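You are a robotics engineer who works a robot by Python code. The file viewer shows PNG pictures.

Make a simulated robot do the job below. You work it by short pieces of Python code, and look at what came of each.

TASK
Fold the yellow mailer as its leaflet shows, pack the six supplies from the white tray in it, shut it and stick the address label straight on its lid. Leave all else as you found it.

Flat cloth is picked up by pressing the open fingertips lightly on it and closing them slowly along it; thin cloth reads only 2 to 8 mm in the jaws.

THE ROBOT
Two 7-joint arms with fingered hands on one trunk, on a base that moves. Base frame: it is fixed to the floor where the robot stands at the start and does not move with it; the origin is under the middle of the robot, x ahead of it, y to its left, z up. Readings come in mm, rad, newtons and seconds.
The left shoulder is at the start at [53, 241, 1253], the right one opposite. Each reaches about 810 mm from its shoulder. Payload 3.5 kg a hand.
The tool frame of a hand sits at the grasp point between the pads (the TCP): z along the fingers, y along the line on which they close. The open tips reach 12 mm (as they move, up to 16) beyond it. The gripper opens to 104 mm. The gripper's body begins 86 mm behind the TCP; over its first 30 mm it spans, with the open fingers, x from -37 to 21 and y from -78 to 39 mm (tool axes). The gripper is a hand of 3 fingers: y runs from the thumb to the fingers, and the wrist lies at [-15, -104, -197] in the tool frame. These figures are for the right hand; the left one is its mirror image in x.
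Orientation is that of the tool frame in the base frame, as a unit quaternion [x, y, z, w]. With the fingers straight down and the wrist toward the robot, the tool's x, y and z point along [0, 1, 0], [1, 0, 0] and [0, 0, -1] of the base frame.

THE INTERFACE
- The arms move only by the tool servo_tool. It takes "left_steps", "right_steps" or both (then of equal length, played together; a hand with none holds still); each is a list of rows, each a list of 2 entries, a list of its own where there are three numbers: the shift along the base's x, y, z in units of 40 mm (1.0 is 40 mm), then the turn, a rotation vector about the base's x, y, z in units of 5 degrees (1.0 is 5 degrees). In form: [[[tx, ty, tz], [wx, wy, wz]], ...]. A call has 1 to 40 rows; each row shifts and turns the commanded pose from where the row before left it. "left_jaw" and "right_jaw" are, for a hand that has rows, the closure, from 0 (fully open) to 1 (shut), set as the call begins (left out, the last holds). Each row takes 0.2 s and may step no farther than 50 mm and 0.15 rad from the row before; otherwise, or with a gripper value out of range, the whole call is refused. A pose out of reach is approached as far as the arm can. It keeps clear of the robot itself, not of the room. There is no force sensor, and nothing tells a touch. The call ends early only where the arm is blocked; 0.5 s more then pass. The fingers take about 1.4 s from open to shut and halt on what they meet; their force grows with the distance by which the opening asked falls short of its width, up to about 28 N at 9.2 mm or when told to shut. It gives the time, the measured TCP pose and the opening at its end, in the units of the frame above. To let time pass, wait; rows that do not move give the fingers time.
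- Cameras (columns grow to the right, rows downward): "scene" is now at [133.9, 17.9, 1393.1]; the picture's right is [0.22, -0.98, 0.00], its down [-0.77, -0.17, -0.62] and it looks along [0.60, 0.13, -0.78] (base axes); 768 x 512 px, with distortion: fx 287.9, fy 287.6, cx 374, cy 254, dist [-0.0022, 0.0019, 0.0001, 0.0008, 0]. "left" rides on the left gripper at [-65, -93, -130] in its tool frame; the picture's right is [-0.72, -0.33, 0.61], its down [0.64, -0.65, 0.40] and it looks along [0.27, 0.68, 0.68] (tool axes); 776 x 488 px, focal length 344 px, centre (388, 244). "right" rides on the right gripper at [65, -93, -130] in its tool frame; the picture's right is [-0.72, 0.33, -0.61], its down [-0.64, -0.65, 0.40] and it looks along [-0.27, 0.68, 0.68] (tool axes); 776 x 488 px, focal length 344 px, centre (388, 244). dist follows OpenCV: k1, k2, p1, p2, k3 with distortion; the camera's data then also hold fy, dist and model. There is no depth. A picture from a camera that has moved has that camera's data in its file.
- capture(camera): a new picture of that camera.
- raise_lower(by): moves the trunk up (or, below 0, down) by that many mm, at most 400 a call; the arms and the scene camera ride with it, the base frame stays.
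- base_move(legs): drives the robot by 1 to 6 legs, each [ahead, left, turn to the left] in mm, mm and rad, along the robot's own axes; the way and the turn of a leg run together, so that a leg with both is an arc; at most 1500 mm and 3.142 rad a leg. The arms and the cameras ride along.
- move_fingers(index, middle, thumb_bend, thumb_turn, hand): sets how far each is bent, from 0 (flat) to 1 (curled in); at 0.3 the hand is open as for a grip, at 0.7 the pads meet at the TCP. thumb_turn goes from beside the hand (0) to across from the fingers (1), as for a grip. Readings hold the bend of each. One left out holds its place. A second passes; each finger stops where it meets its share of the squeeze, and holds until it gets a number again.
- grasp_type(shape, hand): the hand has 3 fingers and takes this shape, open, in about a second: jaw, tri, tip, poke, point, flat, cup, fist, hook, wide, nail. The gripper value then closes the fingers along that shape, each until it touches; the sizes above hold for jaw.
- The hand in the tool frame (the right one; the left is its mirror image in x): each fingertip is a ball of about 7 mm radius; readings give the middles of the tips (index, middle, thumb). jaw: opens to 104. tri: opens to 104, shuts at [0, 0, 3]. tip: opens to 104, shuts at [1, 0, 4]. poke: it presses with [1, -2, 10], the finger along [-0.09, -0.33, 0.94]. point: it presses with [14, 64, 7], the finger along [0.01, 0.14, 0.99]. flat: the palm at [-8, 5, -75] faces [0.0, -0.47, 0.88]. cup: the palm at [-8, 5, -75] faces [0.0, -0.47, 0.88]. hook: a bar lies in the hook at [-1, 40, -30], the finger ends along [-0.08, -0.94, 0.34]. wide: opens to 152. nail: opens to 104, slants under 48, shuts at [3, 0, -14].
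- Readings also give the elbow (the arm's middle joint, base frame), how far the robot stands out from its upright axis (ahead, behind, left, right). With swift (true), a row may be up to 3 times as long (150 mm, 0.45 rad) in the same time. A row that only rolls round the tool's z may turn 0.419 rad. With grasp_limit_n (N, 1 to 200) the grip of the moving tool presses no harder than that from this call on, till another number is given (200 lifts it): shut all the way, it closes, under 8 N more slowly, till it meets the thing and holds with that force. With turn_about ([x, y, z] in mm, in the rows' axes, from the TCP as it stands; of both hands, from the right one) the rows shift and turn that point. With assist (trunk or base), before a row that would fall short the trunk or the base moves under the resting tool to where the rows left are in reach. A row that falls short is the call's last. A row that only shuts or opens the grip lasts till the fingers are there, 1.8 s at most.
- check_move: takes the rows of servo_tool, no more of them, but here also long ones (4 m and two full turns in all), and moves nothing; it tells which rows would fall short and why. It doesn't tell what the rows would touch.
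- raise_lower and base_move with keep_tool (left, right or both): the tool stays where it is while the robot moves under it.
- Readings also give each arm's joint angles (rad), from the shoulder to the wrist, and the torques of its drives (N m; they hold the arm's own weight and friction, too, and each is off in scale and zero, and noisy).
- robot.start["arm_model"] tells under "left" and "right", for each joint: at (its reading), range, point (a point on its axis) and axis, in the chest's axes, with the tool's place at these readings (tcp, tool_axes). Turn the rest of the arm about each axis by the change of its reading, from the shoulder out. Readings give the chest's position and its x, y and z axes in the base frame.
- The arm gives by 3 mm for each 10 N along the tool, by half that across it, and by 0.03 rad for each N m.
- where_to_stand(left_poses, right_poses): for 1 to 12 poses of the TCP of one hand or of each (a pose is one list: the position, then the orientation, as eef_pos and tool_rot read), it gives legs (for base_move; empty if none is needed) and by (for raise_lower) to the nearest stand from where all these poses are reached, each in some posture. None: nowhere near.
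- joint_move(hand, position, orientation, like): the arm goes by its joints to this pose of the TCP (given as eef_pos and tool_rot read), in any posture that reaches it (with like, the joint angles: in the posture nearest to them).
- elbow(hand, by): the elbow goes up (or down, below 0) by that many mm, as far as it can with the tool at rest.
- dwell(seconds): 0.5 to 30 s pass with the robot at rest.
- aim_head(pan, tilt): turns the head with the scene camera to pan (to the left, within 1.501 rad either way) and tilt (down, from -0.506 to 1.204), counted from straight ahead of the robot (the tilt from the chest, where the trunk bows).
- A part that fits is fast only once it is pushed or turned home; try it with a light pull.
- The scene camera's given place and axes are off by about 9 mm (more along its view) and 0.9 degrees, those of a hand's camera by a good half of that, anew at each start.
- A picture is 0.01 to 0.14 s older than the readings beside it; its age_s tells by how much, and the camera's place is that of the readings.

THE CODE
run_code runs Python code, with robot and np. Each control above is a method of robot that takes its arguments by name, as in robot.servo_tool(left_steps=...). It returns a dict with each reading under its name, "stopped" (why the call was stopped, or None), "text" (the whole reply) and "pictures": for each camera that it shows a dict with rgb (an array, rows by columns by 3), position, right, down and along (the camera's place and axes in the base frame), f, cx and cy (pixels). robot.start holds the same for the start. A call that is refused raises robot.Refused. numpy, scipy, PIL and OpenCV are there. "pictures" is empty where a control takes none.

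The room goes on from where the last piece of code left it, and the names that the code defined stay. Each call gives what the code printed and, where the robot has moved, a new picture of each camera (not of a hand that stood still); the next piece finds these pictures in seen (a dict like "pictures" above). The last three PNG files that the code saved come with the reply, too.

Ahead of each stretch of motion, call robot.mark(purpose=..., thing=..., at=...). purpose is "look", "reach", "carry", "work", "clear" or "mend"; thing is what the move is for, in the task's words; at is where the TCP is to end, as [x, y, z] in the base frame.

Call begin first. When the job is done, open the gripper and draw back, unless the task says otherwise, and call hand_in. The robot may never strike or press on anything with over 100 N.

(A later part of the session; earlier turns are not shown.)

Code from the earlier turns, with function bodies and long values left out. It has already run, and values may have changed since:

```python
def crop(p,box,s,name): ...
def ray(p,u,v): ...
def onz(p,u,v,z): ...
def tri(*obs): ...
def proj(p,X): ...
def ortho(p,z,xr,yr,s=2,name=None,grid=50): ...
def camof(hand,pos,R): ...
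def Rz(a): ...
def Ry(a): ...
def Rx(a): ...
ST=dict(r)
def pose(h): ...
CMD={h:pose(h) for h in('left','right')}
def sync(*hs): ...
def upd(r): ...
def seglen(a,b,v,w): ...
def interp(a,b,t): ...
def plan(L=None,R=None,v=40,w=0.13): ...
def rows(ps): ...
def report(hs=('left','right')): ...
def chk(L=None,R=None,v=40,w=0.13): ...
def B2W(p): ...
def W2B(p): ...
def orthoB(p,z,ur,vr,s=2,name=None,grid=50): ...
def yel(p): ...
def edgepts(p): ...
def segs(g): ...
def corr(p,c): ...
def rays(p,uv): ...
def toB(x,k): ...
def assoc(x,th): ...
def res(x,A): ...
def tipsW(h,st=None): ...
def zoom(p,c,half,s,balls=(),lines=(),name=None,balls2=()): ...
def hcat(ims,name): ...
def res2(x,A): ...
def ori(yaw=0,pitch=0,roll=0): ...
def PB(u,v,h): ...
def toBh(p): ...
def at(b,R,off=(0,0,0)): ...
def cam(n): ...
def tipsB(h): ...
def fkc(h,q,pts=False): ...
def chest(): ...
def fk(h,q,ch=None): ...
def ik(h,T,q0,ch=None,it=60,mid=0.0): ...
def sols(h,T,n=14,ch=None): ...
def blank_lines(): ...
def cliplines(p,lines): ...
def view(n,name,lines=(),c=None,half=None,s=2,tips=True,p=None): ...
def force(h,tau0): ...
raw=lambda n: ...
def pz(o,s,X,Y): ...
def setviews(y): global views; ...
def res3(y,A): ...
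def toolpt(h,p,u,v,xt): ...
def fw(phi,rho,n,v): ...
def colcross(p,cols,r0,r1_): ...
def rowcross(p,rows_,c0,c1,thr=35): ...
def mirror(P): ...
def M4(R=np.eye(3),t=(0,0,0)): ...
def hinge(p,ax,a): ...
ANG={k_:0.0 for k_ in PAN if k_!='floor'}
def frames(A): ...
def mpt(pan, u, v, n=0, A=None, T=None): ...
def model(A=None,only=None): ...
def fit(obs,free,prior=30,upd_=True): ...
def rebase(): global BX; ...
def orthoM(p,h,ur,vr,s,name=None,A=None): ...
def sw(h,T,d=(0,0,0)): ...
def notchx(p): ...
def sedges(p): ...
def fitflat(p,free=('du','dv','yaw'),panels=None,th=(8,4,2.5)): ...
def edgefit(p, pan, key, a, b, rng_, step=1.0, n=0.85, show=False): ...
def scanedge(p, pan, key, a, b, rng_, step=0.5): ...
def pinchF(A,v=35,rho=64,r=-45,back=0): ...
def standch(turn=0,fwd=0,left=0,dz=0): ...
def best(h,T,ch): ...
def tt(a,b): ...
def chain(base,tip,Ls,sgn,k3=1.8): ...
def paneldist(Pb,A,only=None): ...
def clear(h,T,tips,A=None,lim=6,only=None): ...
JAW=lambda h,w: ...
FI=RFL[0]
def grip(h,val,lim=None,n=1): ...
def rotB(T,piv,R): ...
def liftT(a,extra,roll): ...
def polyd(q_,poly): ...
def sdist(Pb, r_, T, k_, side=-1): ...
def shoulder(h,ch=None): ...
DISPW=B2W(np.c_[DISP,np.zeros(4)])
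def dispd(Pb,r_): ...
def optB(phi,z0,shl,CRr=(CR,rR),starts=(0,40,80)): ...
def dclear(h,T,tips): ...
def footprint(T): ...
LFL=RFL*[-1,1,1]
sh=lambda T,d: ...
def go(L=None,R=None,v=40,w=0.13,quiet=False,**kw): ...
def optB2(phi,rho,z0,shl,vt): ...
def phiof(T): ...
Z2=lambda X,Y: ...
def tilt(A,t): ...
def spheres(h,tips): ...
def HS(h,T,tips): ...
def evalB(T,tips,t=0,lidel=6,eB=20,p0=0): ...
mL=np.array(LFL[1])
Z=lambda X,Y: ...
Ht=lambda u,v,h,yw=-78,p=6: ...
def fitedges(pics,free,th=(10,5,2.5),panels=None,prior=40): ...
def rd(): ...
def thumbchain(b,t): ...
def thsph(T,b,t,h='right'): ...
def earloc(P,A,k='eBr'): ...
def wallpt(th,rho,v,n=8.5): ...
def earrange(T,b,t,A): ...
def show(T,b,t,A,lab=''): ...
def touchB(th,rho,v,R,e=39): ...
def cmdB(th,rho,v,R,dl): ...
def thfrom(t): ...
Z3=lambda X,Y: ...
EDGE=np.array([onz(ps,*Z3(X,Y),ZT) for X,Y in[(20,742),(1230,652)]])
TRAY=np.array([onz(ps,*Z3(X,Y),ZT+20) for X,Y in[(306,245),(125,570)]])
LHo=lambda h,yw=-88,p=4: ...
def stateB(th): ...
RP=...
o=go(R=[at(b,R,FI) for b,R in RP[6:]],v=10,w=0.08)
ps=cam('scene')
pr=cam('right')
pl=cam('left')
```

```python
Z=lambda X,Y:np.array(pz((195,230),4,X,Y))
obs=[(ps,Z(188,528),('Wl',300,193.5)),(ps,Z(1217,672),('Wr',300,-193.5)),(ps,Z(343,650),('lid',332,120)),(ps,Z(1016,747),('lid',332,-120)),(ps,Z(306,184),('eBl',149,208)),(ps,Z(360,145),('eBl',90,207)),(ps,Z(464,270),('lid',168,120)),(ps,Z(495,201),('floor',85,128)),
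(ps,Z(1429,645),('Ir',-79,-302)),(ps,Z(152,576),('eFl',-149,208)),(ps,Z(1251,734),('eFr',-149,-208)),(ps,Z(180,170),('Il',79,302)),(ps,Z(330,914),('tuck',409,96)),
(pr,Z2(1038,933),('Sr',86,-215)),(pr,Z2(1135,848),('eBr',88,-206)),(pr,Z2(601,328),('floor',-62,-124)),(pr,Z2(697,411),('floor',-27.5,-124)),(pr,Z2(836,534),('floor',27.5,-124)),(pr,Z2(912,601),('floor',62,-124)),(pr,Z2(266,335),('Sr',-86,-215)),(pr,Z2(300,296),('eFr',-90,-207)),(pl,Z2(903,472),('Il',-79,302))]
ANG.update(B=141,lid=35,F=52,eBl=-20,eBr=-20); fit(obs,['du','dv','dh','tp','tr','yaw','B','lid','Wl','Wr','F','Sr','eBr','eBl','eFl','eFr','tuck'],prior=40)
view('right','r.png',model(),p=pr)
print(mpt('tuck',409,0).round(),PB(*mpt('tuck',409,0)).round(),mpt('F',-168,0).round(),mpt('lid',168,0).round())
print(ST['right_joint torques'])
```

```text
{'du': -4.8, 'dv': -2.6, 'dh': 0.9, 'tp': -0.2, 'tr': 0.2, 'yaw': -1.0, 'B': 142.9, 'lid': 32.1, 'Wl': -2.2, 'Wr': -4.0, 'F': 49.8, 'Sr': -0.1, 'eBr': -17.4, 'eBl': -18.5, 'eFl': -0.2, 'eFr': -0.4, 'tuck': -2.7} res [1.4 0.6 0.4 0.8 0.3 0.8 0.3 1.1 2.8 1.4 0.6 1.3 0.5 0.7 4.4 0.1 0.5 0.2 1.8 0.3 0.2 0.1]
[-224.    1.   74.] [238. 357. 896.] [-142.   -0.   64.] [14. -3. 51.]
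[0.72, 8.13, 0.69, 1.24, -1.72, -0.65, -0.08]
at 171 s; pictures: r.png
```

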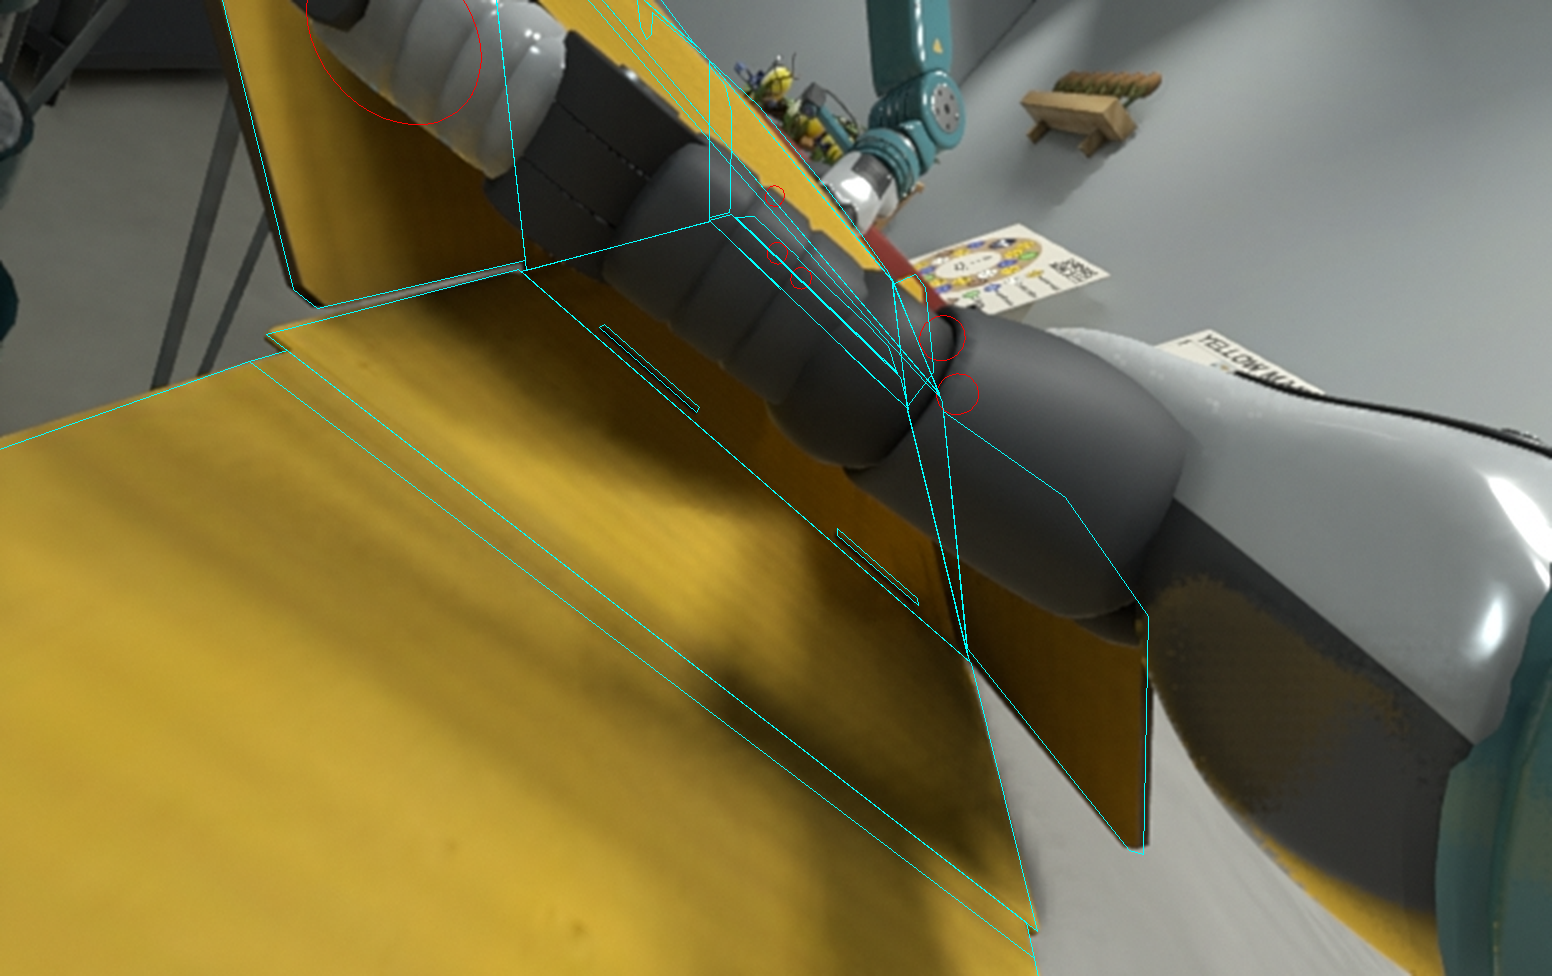

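```python
print(toBh((CMD['left'][0]+CMD['left'][1]@mL)[None]).round(),toBh((CMD['right'][0]+CMD['right'][1]@FI)[None]).round())
o=go(L=[at((-22,180,-12),ori(-88,4),mL)],v=12)
for t in(2,8,20):
    upd(robot.dwell(seconds=t)); rd()
UP=[((8,-86,66),ori(92,15,6)),((26,-86,86),ori(93,15,6)),((52,-86,100),ori(94,16,6)),((85,-86,106),ori(95,18,5)),((130,-90,104),ori(95,20,3))]
robot.mark(purpose='clear',thing='yellow mailer: let the back wall rise',at=[float(x) for x in at(*UP[-1],FI)[0]])
o=go(R=[at(b,R,FI) for b,R in UP],v=10,w=0.06)
ANG.update(B=78,lid=35,F=60,eBr=0,eBl=0,Wl=0,Wr=0,tuck=0,dh=0,tp=0,tr=0,Sr=0)
ps=view('scene','s.png',model(),c=(370,290),half=(230,150),s=3)
```

```text
[[-22. 182. -14.]] [[  7. -87.  47.]]
left [498.3 573.7 792.5] err [ 0.4 -2.3  9.1] rot err [-4.   0.6  0.3] w 50.2 q [1.515, 0.894, -2.086, 1.484, -0.611, 0.853, 1.271]
173.9 tau [-0.39, 7.67, 0.41, 0.26, -2.38, -0.63, -0.24] tips [[12.8, 100.8, -30.8], [-10.5, 108.0, -20.7]] err [-0.2  0.7  1.7] [-0.01  0.   -0.  ]
181.9 tau [-0.2, 7.7, 0.56, -0.65, -2.48, -0.79, -0.29] tips [[11.8, 99.6, -29.9], [-10.5, 107.1, -21.1]] err [-0.3  1.1  2.2] [-0.01  0.   -0.  ]
201.9 tau [-1.03, 7.85, 0.53, -0.24, -2.59, -0.66, -0.26] tips [[11.8, 101.5, -29.8], [-10.7, 108.7, -20.8]] err [-0.3  1.1  2.1] [-0.01  0.   -0.  ]
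right [547.8  88.  862.4] err [ 1.2  0.2 -6. ] rot err [-2.3  0.5 -0.1] w 159.0 q [0.508, 0.756, -0.278, 1.504, 1.714, -1.405, -1.218]
at 206 s; pictures: scene, right, s.png
```

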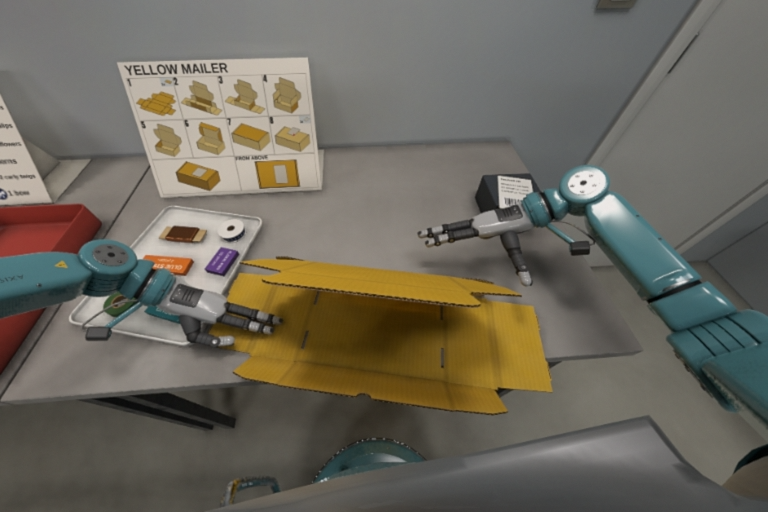

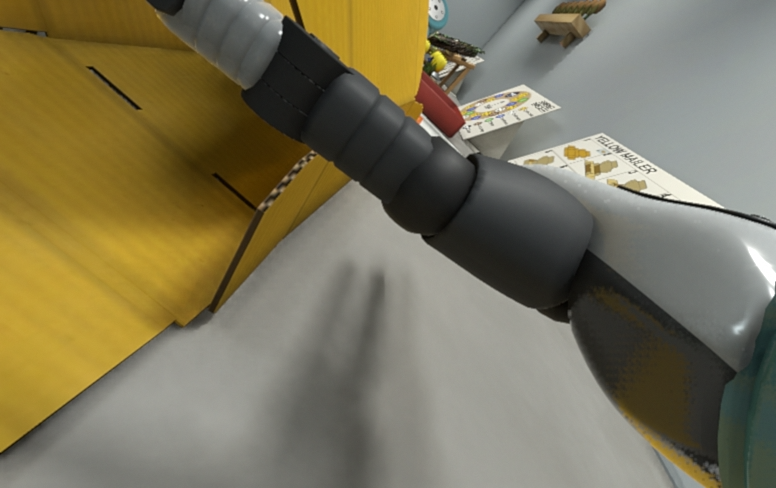

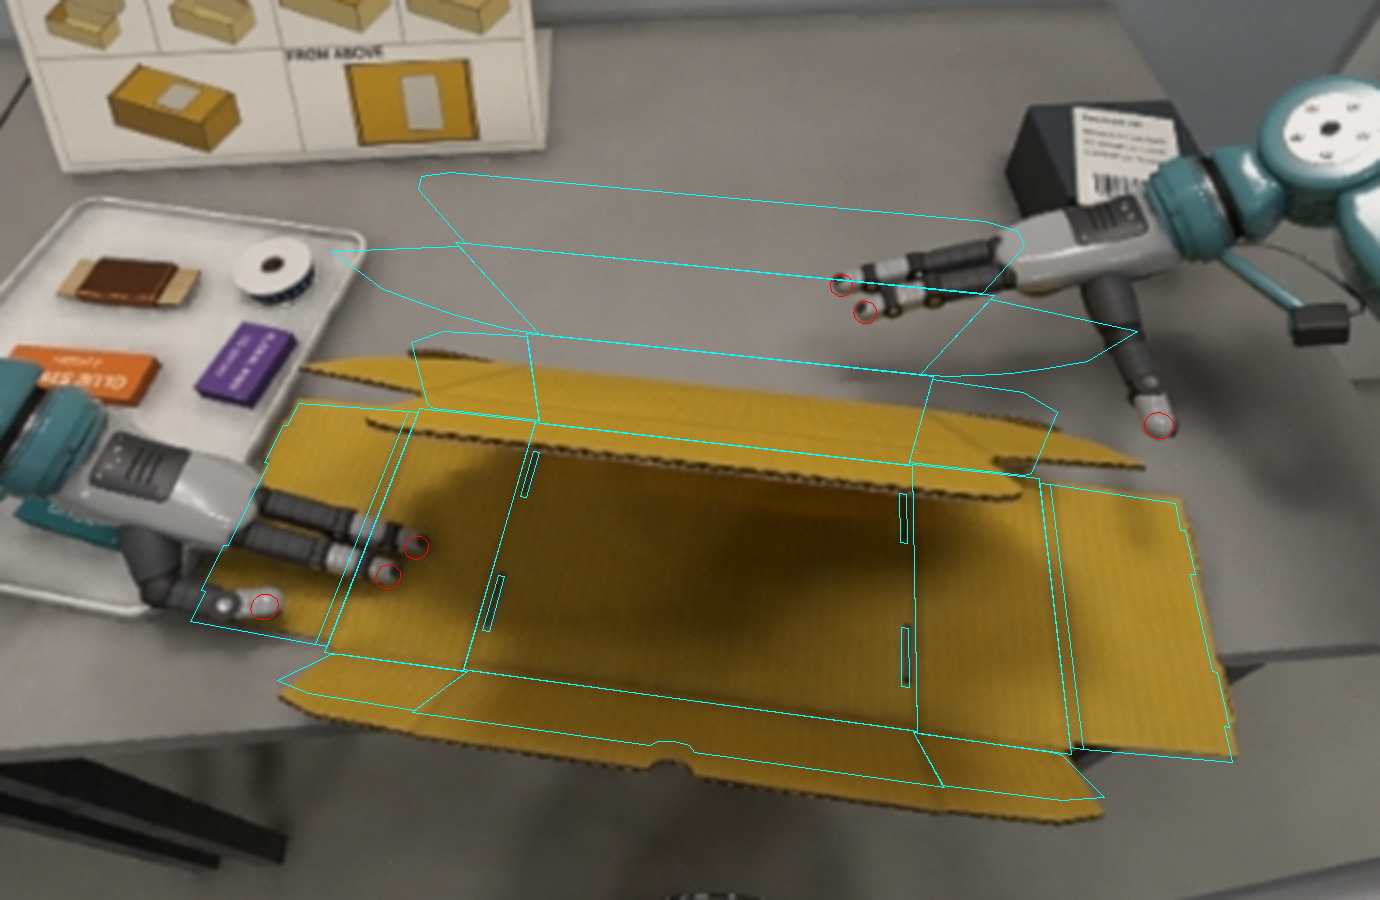

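```python
Z3=lambda X,Y:np.array(pz((140,140),3,X,Y)); pr=cam('right'); pl=cam('left')
obs=[(ps,Z3(299,368),('Wl',300,193.5)),(ps,Z3(1147,467),('Wr',300,-193.5)),(ps,Z3(992,461),('lid',332,-120)),(ps,Z3(407,352),('eBl',149,208)),(ps,Z3(1060,431),('eBr',149,-208)),(ps,Z3(385,427),('tuck',409,96)),(ps,Z3(985,498),('tuck',409,-96)),
(ps,Z3(1238,755),('Ir',-79,-302)),(ps,Z3(278,698),('eFl',-149,208)),(ps,Z3(1105,815),('eFr',-149,-208)),(ps,Z3(297,399),('Il',79,302)),(ps,Z3(1180,498),('Ir',79,-302)),(ps,Z3(905,625),('floor',-27.5,-124)),(ps,Z3(906,684),('floor',-62,-124)),
(pr,np.array([181,327.]),('Sr',86,-215)),(pr,np.array([211,309.]),('eBr',88,-206)),(pr,np.array([260,208.]),('eBr',149,-208)),(pr,np.array([87,66.]),('floor',-62,-124)),(pr,np.array([139,108.]),('floor',-27.5,-124)),(pr,np.array([214,174.]),('floor',27.5,-124))]
ANG.update(B=92,lid=38,F=50); fit(obs,['du','dv','yaw','B','lid','Wl','Wr','F','eBr','eBl','tuck'],prior=40)
view('right','r.png',model(),p=pr); view('left','l.png',model(),p=pl); ps2=view('scene','s.png',model(),c=(370,290),half=(230,150),s=3)
```

```text
{'du': -5.1, 'dv': -2.2, 'yaw': -0.9, 'B': 99.0, 'lid': 30.0, 'Wl': -2.6, 'Wr': -0.4, 'F': 52.8, 'eBr': -4.7, 'eBl': -10.6, 'tuck': 0.7} res [1.7 1.  0.4 0.2 0.8 2.5 3.2 2.3 1.3 0.8 1.8 1.9 1.1 1.2 1.8 5.7 3.  0.9 1.6 1.9]
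at 206 s; pictures: r.png, l.png, s.png
```

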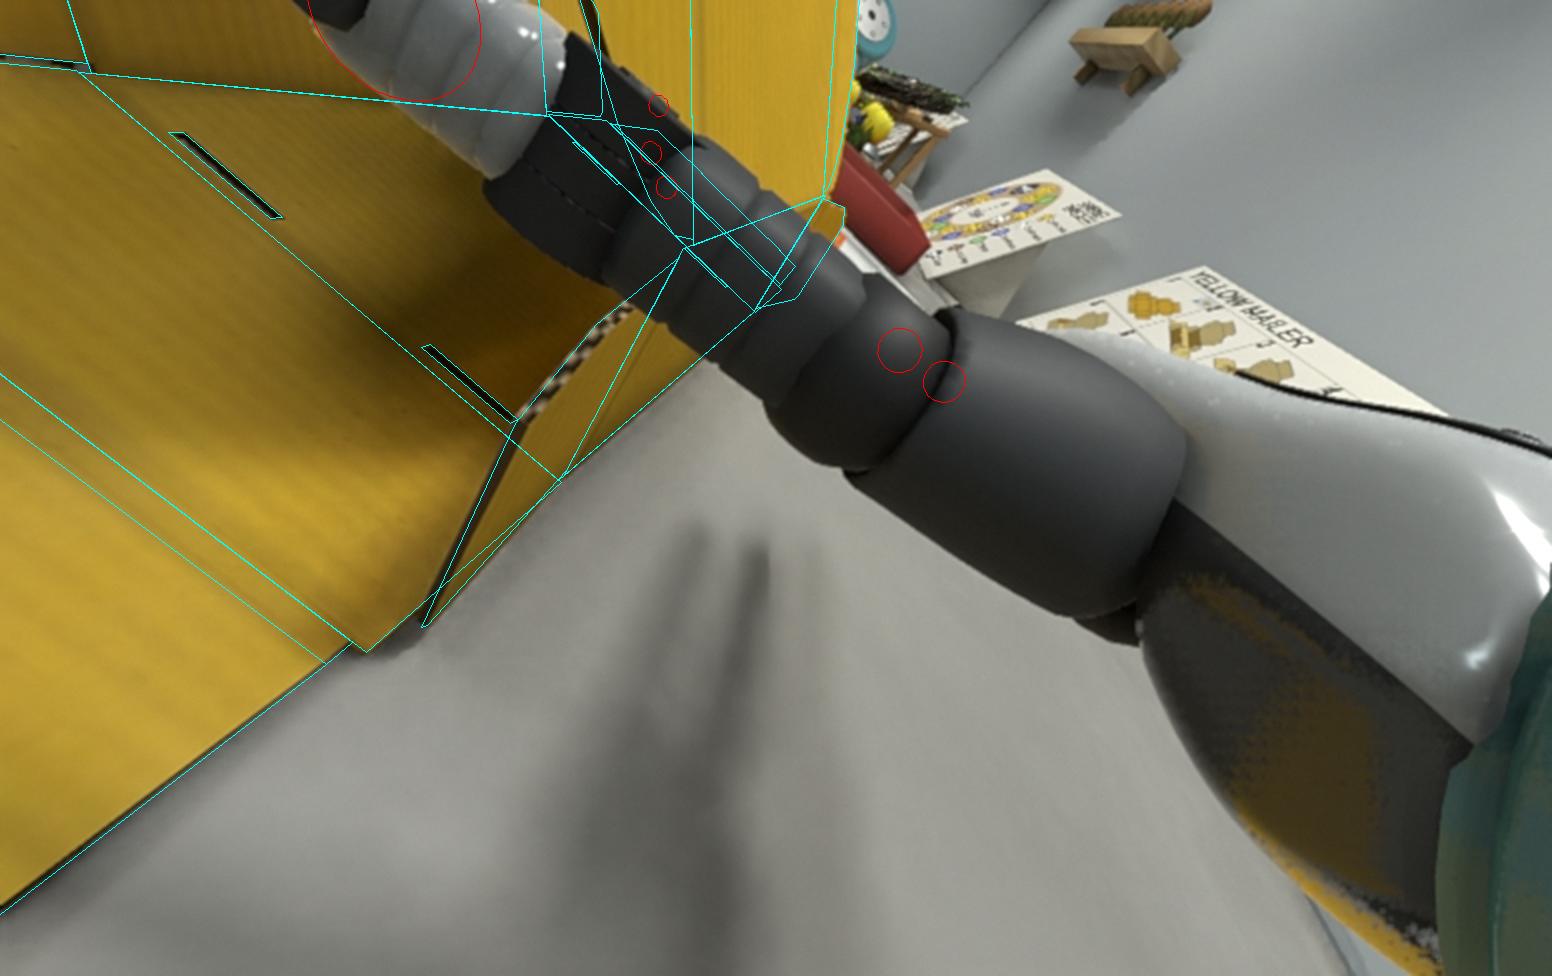

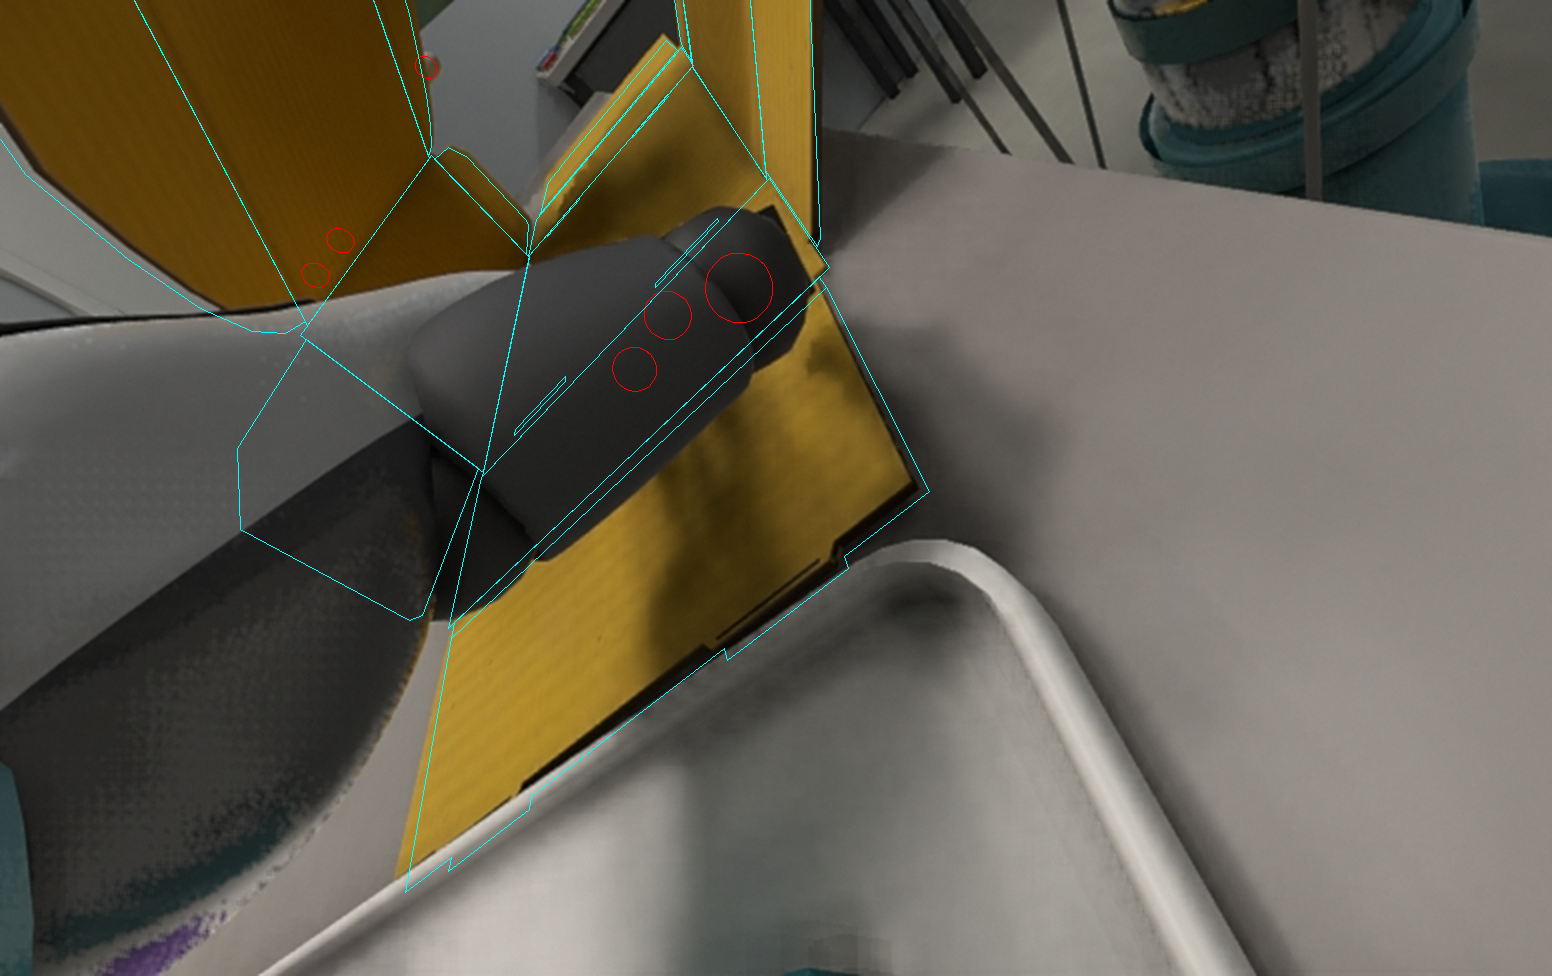

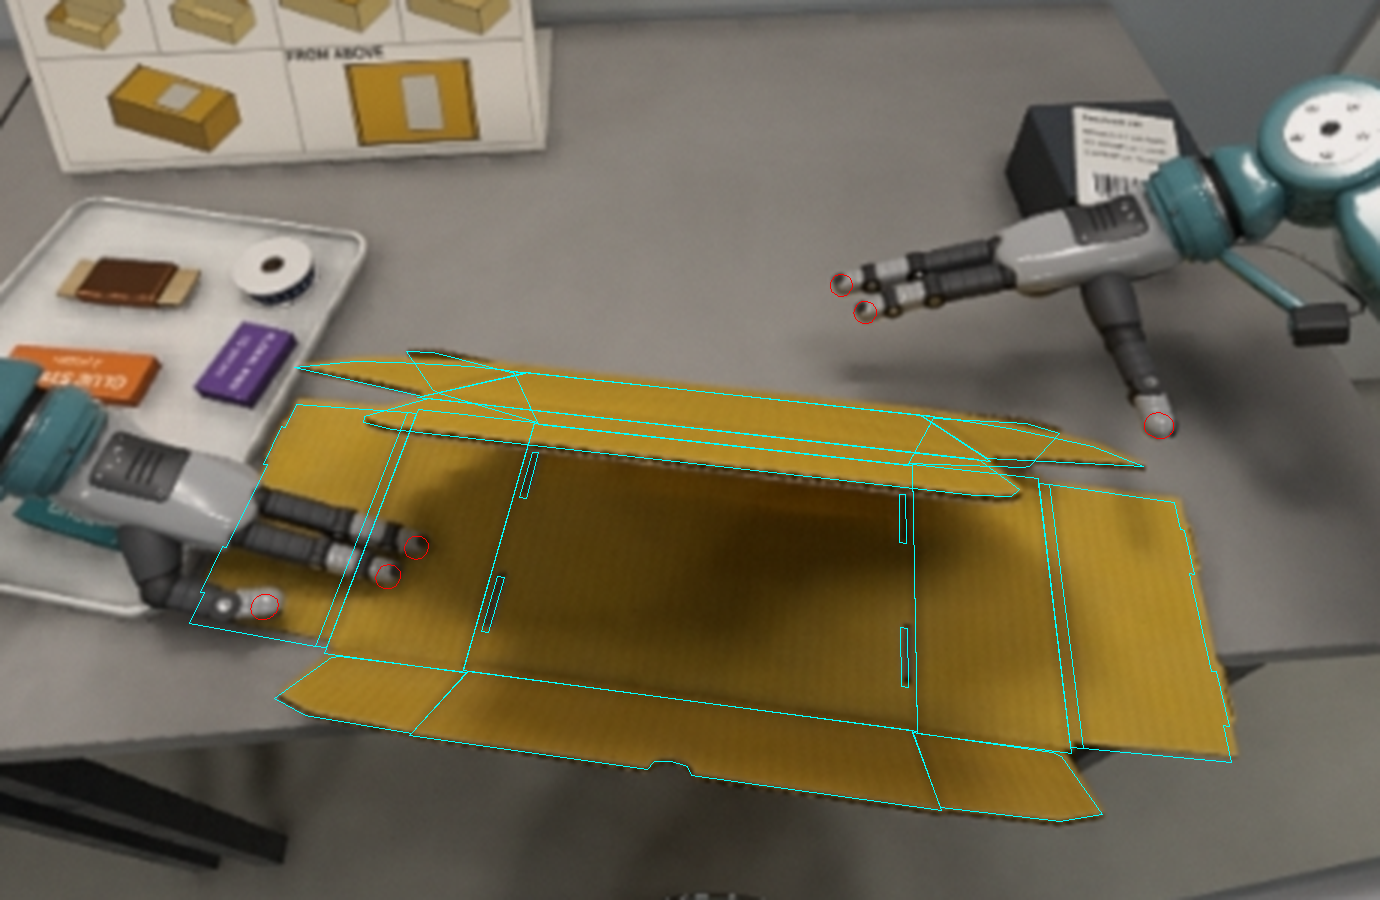

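```python
rebase(); print(toBh(EDGE).round(),tipsB('right'),tipsB('left'))
print(toBh(np.array([shoulder(h,chest()) for h in('left','right')])).round(), toBh(np.array([[83.5,343,900]])).round())
def lidblock(T,tips,th,h='left'):
    N,Pb,r_=HS(h,T,tips)
    for l in np.arange(45,-60,-1.):
        F_=frames(dict(ANG,B=th,lid=l)); out={k_:sdist(Pb,r_,F_,k_,side=1)[0] for k_ in('lid','tuck','Wl','Wr')}
        m={k_:d.min() for k_,d in out.items()}
        if min(m.values())>0:
            k_=min(m,key=m.get); i=out[k_].argmin(); return l,k_,N[i],Pb[i].round().tolist()
LP=[at((-15,178,22),ori(-86,4),mL),at((0,110,28),ori(-66,4),mL),at((15,20,28),ori(-50,2),mL),at((28,-45,20),ori(-46,0),mL),at((28,-50,9),ori(-48,-2),mL),at((28,-50,9),ori(-58,-12),mL),at((28,-50,9),ori(-70,-18),mL)]
for T in LP: print(lidblock(T,LFL,99),lidblock(T,LFL,120),{k_:v_ for k_,v_ in clear('left',T,LFL,lim=12).items() if k_ not in('table','lid','tuck')},sw('left',T))
o=chk(L=LP)
```

```text
{'o': array([447.92, 292.92,   0.  ]), 'a': np.float64(-17.067758605801707)}
[[-148.  329.    0.]
 [ -12. -348.    0.]] [[ 136.6  -83.9   93.2]
 [ 157.5  -68.4   92.9]
 [  58.6 -238.9  116.1]] [[-39.8 187.1  13.1]
 [-16.5 179.3   5.5]
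 [-71.  245.   27.3]]
[[-370.  191.  377.]
 [-227. -268.  377.]] [[-363.  -59.   78.]]
(np.float64(45.0), 'Wl', np.str_('mid1'), [-18.0, 217.0, 64.0]) (np.float64(45.0), 'Wl', np.str_('mid1'), [-17.0, 206.0, 59.0]) {} (445, array([-26., 399., 185.]))
(np.float64(45.0), 'Wl', np.str_('palm'), [-40.0, 206.0, 102.0]) (np.float64(35.0), 'Wl', np.str_('palm'), [-35.0, 191.0, 93.0]) {} (361, array([-86., 314., 191.]))
(np.float64(45.0), 'Wl', np.str_('wrist'), [-88.0, 149.0, 155.0]) (np.float64(15.0), 'Wl', np.str_('wrist'), [-88.0, 149.0, 155.0]) {} (307, array([-120.,  188.,  199.]))
(np.float64(36.0), 'tuck', np.str_('wrist'), [-114.0, 109.0, 198.0]) (np.float64(8.0), 'tuck', np.str_('wrist'), [-114.0, 109.0, 198.0]) {'floor': ('mid3', 11.0)} (322, array([-114.,  109.,  198.]))
(np.float64(35.0), 'tuck', np.str_('wrist'), [-105.0, 104.0, 194.0]) (np.float64(6.0), 'tuck', np.str_('wrist'), [-105.0, 104.0, 194.0]) {'floor': ('mid3', 0.0)} (333, array([-105.,  104.,  194.]))
(np.float64(18.0), 'tuck', np.str_('wrist'), [-57.0, 95.0, 227.0]) (np.float64(-12.0), 'tuck', np.str_('wrist'), [-57.0, 95.0, 227.0]) {'floor': ('mid3', 0.0), 'Wl': ('wrist', -1.1)} (360, array([-57.,  95., 227.]))
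(np.float64(5.0), 'tuck', np.str_('wrist'), [-17.0, 87.0, 243.0]) (np.float64(-26.0), 'tuck', np.str_('wrist'), [-17.0, 87.0, 243.0]) {'floor': ('mid3', 0.0), 'Wl': ('wrist', 5.6)} (391, array([-17.,  87., 243.]))
every row is in reach
left fingertips at the last pose, as now bent (base frame): [[438.0, 238.0, 854.0], [461.0, 234.0, 845.0], [407.0, 284.0, 890.0]]
at 206 s; pictures: scene
```

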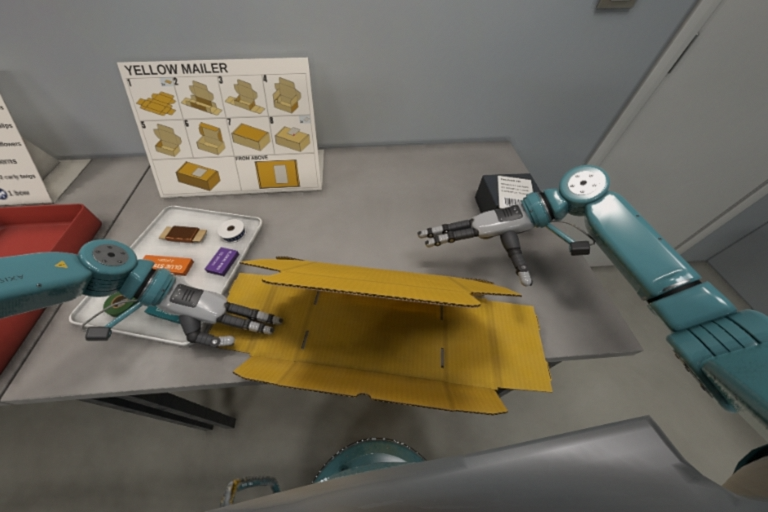

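```python
LP=[at((-16,178,24),ori(-86,5),mL),at((0,110,28),ori(-62,7),mL),at((14,20,26),ori(-45,8),mL),at((26,-46,20),ori(-42,6),mL),at((28,-50,-8),ori(-45,3),mL),at((28,-50,-10),ori(-56,-10),mL),at((28,-50,-8),ori(-70,-18),mL),None]
RR=[None,None,at((115,-86,80),ori(95,18,14),FI),at((90,-86,70),ori(95,17,22),FI),at((86,-86,70),ori(95,17,24),FI),at((76,-86,70),ori(95,17,24),FI),at((62,-86,68),ori(94,16,24),FI),at((48,-86,62),ori(94,16,24),FI)]
for T in LP[:5]: print(lidblock(T,LFL,99),{k_:v_ for k_,v_ in clear('left',T,LFL,lim=12).items() if k_ not in('table',)})
o=chk(L=LP,R=RR,v=[25,36,36,30,14,14,14,10],w=0.1)
robot.mark(purpose='mend',thing='yellow mailer: bend the lid back upright',at=[float(x) for x in LP[-2][0]])
if 'every row' in o['text']:
    o=go(L=LP,R=RR,v=[25,36,36,30,14,14,14,10],w=0.1); print(tipsB('right'),tipsB('left'))
    ps=view('scene','s.png',model(dict(ANG,B=118,lid=-22)),c=(370,290),half=(230,150),s=3)
```

```text
(np.float64(45.0), 'Wl', np.str_('mid1'), [-19.0, 218.0, 66.0]) {}
(np.float64(45.0), 'Wl', np.str_('palm'), [-48.0, 206.0, 96.0]) {}
(np.float64(45.0), 'Wl', np.str_('wrist'), [-108.0, 149.0, 135.0]) {'F': ('th1', 9.5)}
(np.float64(45.0), 'tuck', np.str_('wrist'), [-140.0, 109.0, 175.0]) {'floor': ('mid3', 11.0)}
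(np.float64(45.0), 'tuck', np.str_('wrist'), [-123.0, 108.0, 159.0]) {'floor': ('mid3', -7.8), 'F': ('th1', 8.4)}
every row is in reach
left fingertips at the last pose, as now bent (base frame): [[438.0, 237.0, 838.0], [461.0, 234.0, 828.0], [407.0, 284.0, 874.0]]
right fingertips at the last pose, as now bent (base frame): [[465.0, 198.0, 874.0], [487.0, 208.0, 865.0], [371.0, 64.0, 934.0]]
left [444.6 337.6 835.6] err [ 0.5 -4.8  7.4] rot err [-3.7 -0.4  0.2] w 51.3 q [2.091, -0.119, -2.562, 1.874, 1.459, -0.119, 0.464]
right [449.  112.4 823.7] err [ 0.  -0.3 -6.9] rot err [-2.4  0.3  0.9] w 161.2 q [0.382, 0.766, -0.363, 1.566, 1.765, -1.508, -1.044]
[[  47.6  -82.1   53.6]
 [  63.2  -68.9   41.9]
 [  -5.2 -241.7  111.6]] [[  7.3 -57.7  14.8]
 [ 31.8 -59.7  10.1]
 [-33.6 -22.   52. ]]
at 212 s; pictures: scene, right, left, s.png
```

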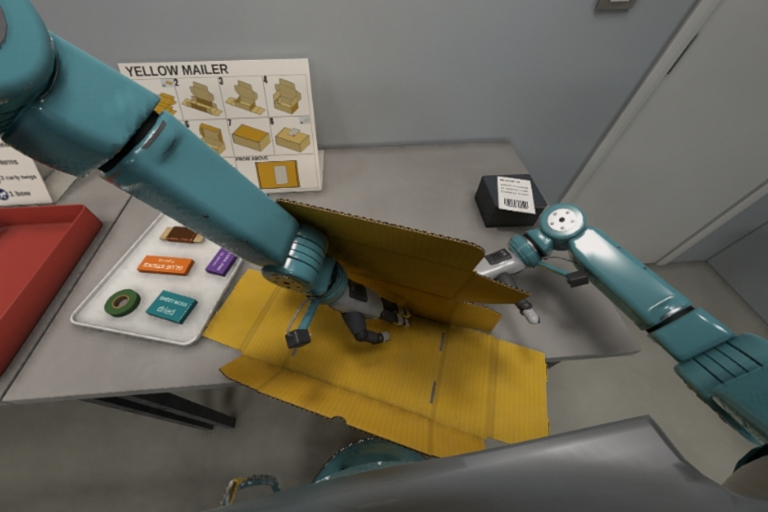

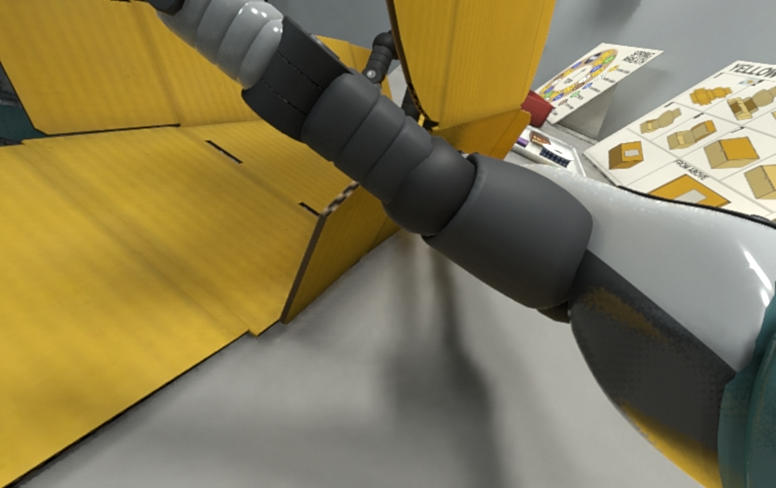

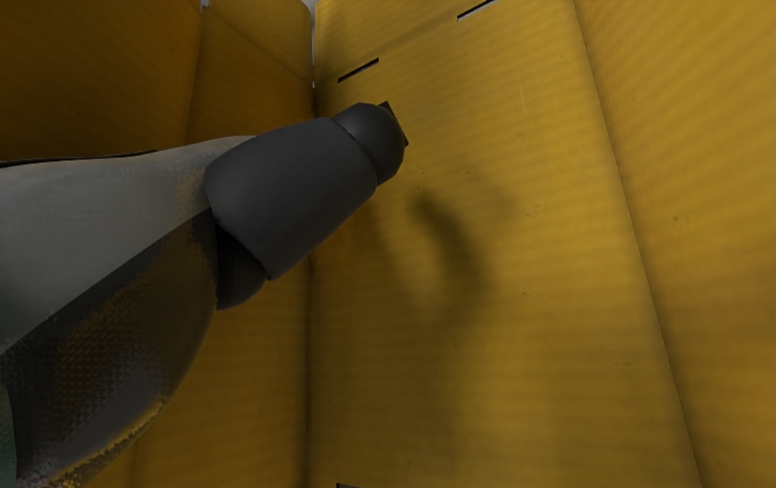

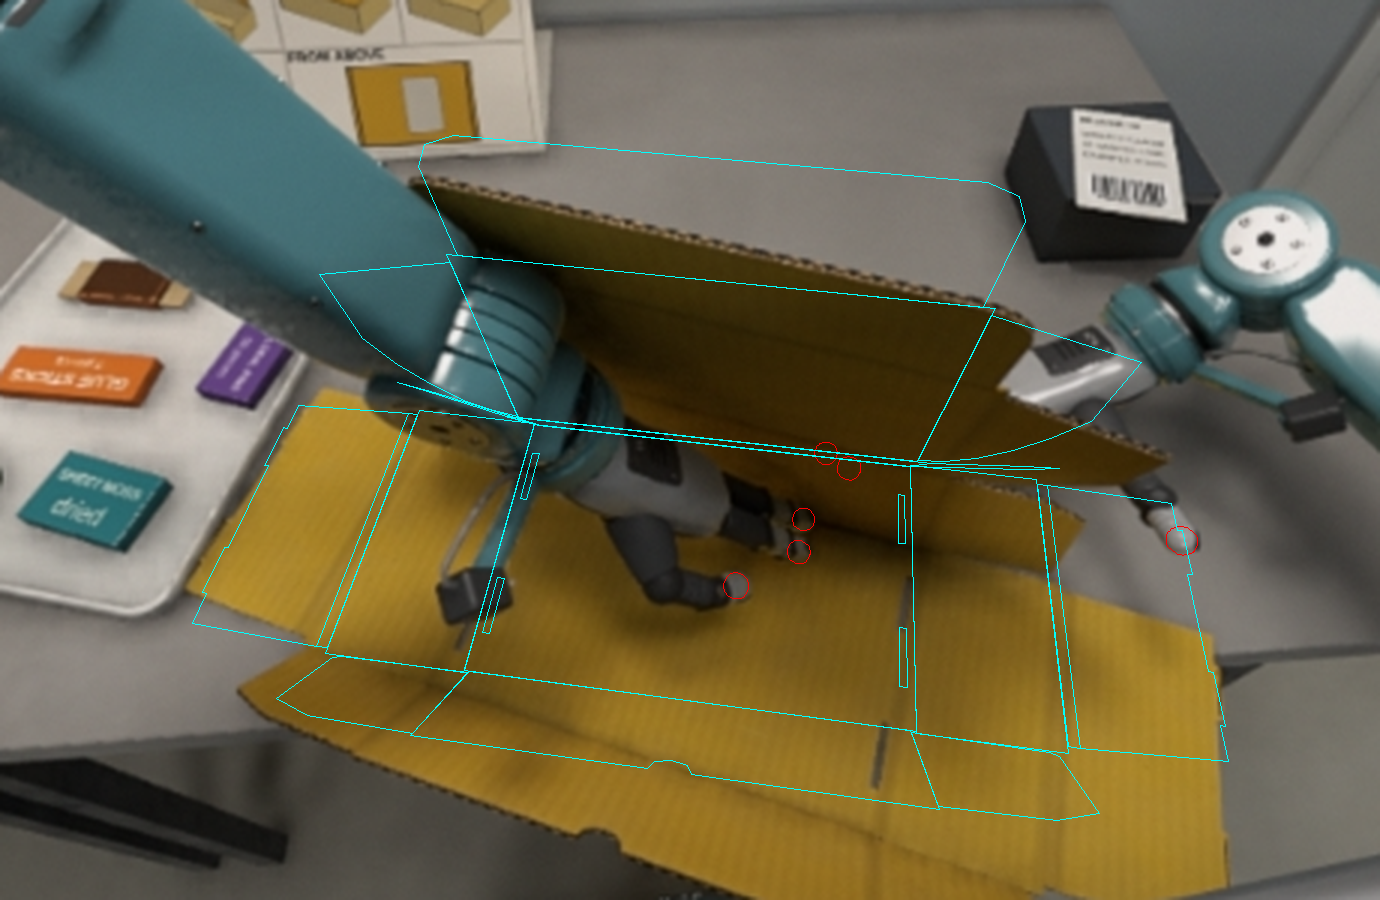

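```python
pr=cam('right'); pl=cam('left')
obs=[(ps,Z3(1171,459),('Wr',300,-193.5)),(ps,Z3(1000,387),('lid',332,-120)),(ps,Z3(1084,520),('eBr',149,-208)),(ps,Z3(1005,311),('tuck',409,-96)),
(ps,Z3(237,691),('eFl',-149,208)),(ps,Z3(320,389),('Il',79,302)),(ps,Z3(186,591),('Il',-79,302)),(ps,Z3(1213,637),('Ir',79,-302)),(ps,Z3(885,722),('floor',-27.5,-124)),(ps,Z3(876,788),('floor',-62,-124)),(ps,Z3(909,578),('floor',62,-124)),(ps,Z3(458,650),('floor',-62,124)),(ps,Z3(600,829),('F',-157,0)),
(pr,np.array([255,336.]),('Sr',86,-215)),(pr,np.array([283,321.]),('eBr',88,-206)),(pr,np.array([323,214.]),('eBr',149,-208)),(pr,np.array([206,140.]),('floor',-62,-124)),(pr,np.array([241,162.]),('floor',-27.5,-124)),(pr,np.array([300,203.]),('floor',27.5,-124)),(pr,np.array([531,114.]),('eBl',149,208)),
(pl,np.array([338,80.]),('floor',62,-124)),(pl,np.array([379,60.]),('floor',27.5,-124)),(pl,np.array([458,18.]),('floor',-27.5,-124))]
ANG.update(B=95,lid=5,du=-32,yaw=-8); fit(obs,['du','dv','yaw','B','lid','Wr','F','eBr','eBl','tuck'],prior=40)
view('scene','s.png',model(),c=(370,310),half=(230,170),s=3,p=ps)
for k_ in [('floor',-85,131),('floor',-85,-131),('floor',85,131),('floor',85,-131),('Il',-79,302),('Il',79,302),('Ir',79,-302),('Ir',-79,-302),('tuck',409,0),('floor',0,0)]: 
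    q=mpt(*k_); e=toBh(EDGE); d=e[1,:2]-e[0,:2]; n=np.array([-d[1],d[0]])/np.linalg.norm(d); print(k_,q.round(),'inside edge',round((q[:2]-e[0,:2])@n))
print(ST['left_fingertips'],ST['left_joint torques'])
```

```text
{'du': -37.3, 'dv': 5.9, 'yaw': -10.2, 'B': 86.3, 'lid': 20.0, 'Wr': 0.5, 'F': 54.0, 'eBr': -3.8, 'eBl': -10.0, 'tuck': 4.9} res [ 0.4  2.2  3.7  6.7  1.4  1.1  1.3  2.1  2.4  2.3  1.8  1.5  0.7  2.3  5.2  2.6  2.2  2.9  1.7 11.3  1.1  0.6  2.2]
('floor', -85, 131) [-97. 149.   1.] inside edge 14
('floor', -85, -131) [-143. -107.    1.] inside edge -81
('floor', 85, 131) [ 69. 119.   1.] inside edge 171
('floor', 85, -131) [  23. -137.    1.] inside edge 76
('Il', -79, 302) [-62. 315.   1.] inside edge 82
('Il', 79, 302) [ 93. 287.   1.] inside edge 228
('Ir', 79, -302) [ -13. -303.    1.] inside edge 8
('Ir', -79, -302) [-167. -275.    1.] inside edge -138
('tuck', 409, 0) [-21.   3. 310.] inside edge 60
('floor', 0, 0) [-37.   6.   1.] inside edge 45
[[-12.1, 98.1, -25.9], [10.2, 109.3, -23.8], [-38.1, 42.8, -50.3]] [17.35, 1.68, 3.51, -1.17, 0.14, 0.43, 0.32]
at 213 s; pictures: s.png
```

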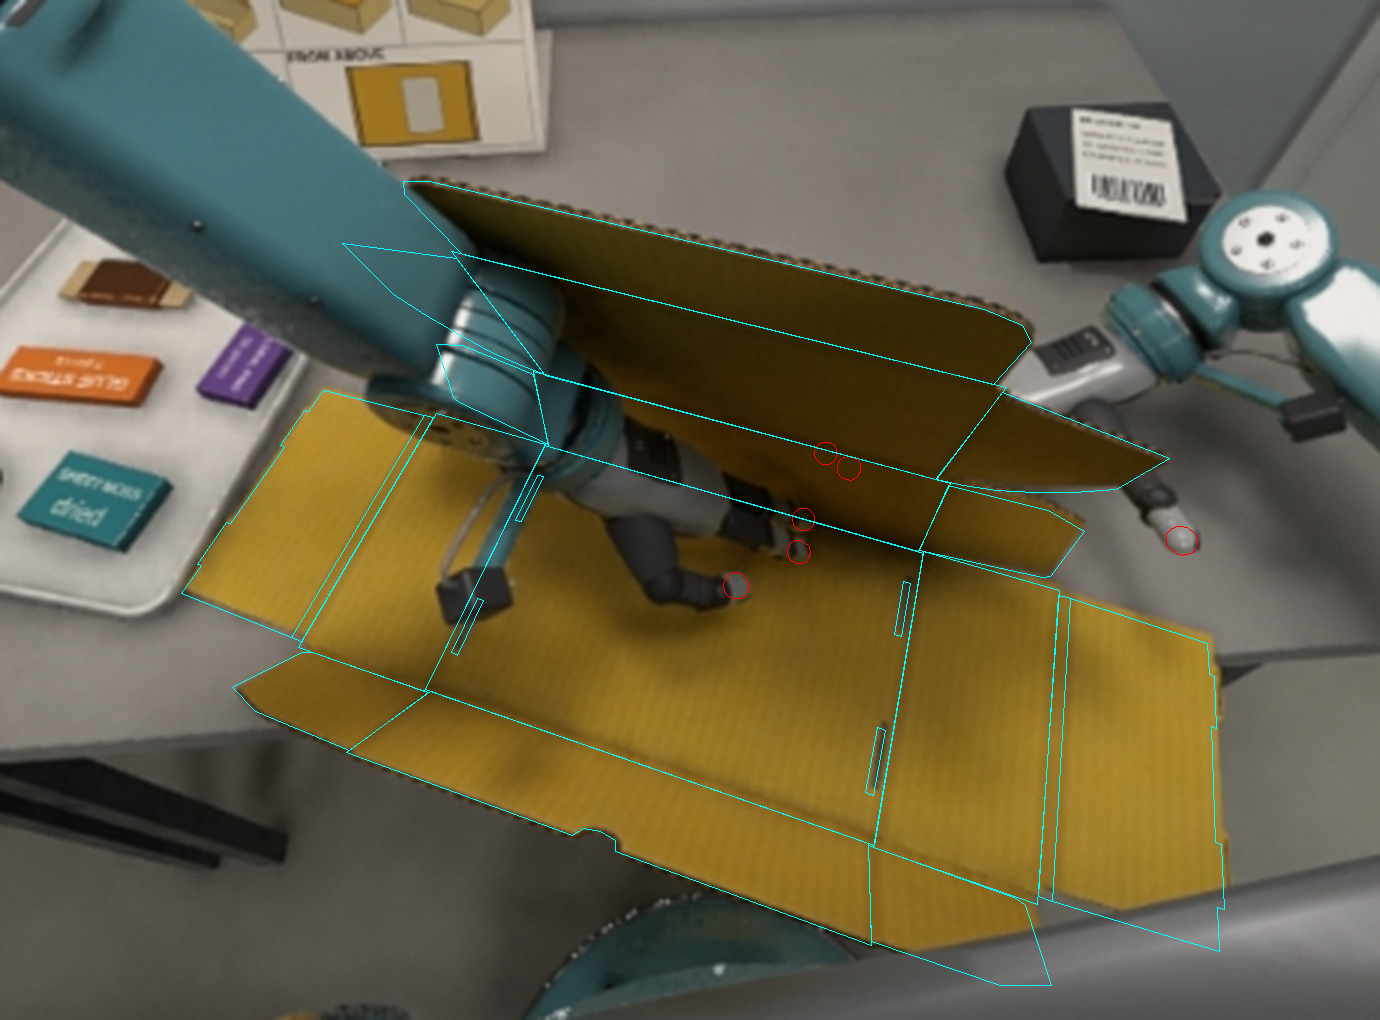

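```python
rebase(); print(toBh(EDGE).round(),toBh(TRAY).round(),tipsB('right'),tipsB('left'),toBh(np.array(DISPW)).round())
def pushsim(path,c=175,cg=(8,0),pose0=(0,0,0)):
    x=np.array(pose0,float); out=[]
    R2=lambda a:np.array([[np.cos(a),-np.sin(a)],[np.sin(a),np.cos(a)]])
    for a,b in zip(path[:-1],path[1:]):
        for i in range(20):
            p=np.array(a)+(np.array(b)-a)*i/20; d=(np.array(b)-a)/20; g=x[:2]+R2(x[2])@cg; r=p-g; J=np.array([-r[1],r[0]])
            f=np.linalg.solve(np.eye(2)+np.outer(J,J)/c**2,d); w=J@f/c**2; g=g+f; x[2]+=w; x[:2]=g-R2(x[2])@cg
        out.append((x[0].round(),x[1].round(),np.degrees(x[2]).round(1)))
    return out
path=[(76,-108),(112,-108),(150,-103),(190,-92)]; res=pushsim(path); print(res)
du,dv,yw=res[-1]; A=dict(ANG,du=du,dv=dv,yaw=yw,lid=28,B=88,tuck=0); e=toBh(EDGE); d=e[1,:2]-e[0,:2]; n=np.array([-d[1],d[0]])/np.linalg.norm(d); t_=toBh(TRAY); dt=t_[0,:2]-t_[1,:2]; nt=np.array([dt[1],-dt[0]])/np.linalg.norm(dt)
for k_ in [('floor',-85,131),('floor',-85,-131),('Il',-79,302),('Il',79,302),('Ir',79,-302),('Ir',-79,-302),('floor',0,0)]:
    q=mpt(*k_,A=A); print(k_,q.round(),'inside edge',round((q[:2]-e[0,:2])@n),'tray gap',round((q[:2]-t_[1,:2])@nt))
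LP=[at((74,-58,16),ori(-56,-12),mL),at((70,-85,17),ori(-52,0),mL),at((74,-108,15),ori(-52,4),mL),at((112,-108,15),ori(-48,4),mL),at((150,-103,15),ori(-43,4),mL),at((190,-92,15),ori(-38,4),mL)]
poses=[(0,0,0)]*3+res
for T,ps_ in zip(LP,poses):
    A=dict(ANG,du=ps_[0],dv=ps_[1],yaw=ps_[2],lid=28,B=88,tuck=0); print({k_:v_ for k_,v_ in clear('left',T,LFL,A,lim=10).items() if k_!='table'},sw('left',T)[0])
```

```text
{'o': array([414.01, 309.49,   0.  ]), 'a': np.float64(-27.228797202491798)}
[[-166.  299.    0.]
 [  88. -344.    0.]] [[199. 329.  20.]
 [-69. 293.  20.]] [[  99.1  -71.6   53.6]
 [ 112.1  -55.9   41.9]
 [  75.2 -238.   111.6]] [[ 55.1 -54.7  14.8]
 [ 79.6 -52.3  10.1]
 [  8.6 -26.8  52. ]] [[ 329. -188. -822.]
 [ 368. -303. -822.]
 [ 507. -244. -822.]
 [ 464. -135. -822.]]
[(np.float64(28.0), np.float64(-6.0), np.float64(4.6)), (np.float64(57.0), np.float64(-9.0), np.float64(9.7)), (np.float64(88.0), np.float64(-8.0), np.float64(15.3))]
('floor', -85, 131) [-28.  95.   1.] inside edge 54 tray gap 201
('floor', -85, -131) [  41. -156.    1.] inside edge 26 tray gap 459
('Il', -79, 302) [-67. 260.   1.] inside edge 79 tray gap 33
('Il', 79, 302) [ 85. 302.   1.] inside edge 234 tray gap 12
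('Ir', 79, -302) [ 243. -276.    1.] inside edge 169 tray gap 606
('Ir', -79, -302) [  91. -318.    1.] inside edge 13 tray gap 626
('floor', 0, 0) [88. -8.  1.] inside edge 124 tray gap 319
{'floor': ('mid3', 7.0), 'B': ('mid3', 2.7), 'lid': ('wrist', -13.5), 'tuck': ('wrist', -18.9), 'Wl': ('wrist', 4.6)} 375
{'floor': ('mid3', 8.0), 'B': ('mid3', 6.7)} 358
{'floor': ('mid3', 6.0), 'B': ('mid3', 2.7)} 366
{'floor': ('mid3', 6.0), 'B': ('mid3', 1.1)} 389
{'floor': ('mid3', 6.0), 'B': ('mid3', 0.8)} 411
{'floor': ('mid3', 6.0), 'B': ('mid3', 0.4)} 435
at 213 s; pictures: none, as the robot has not moved
```

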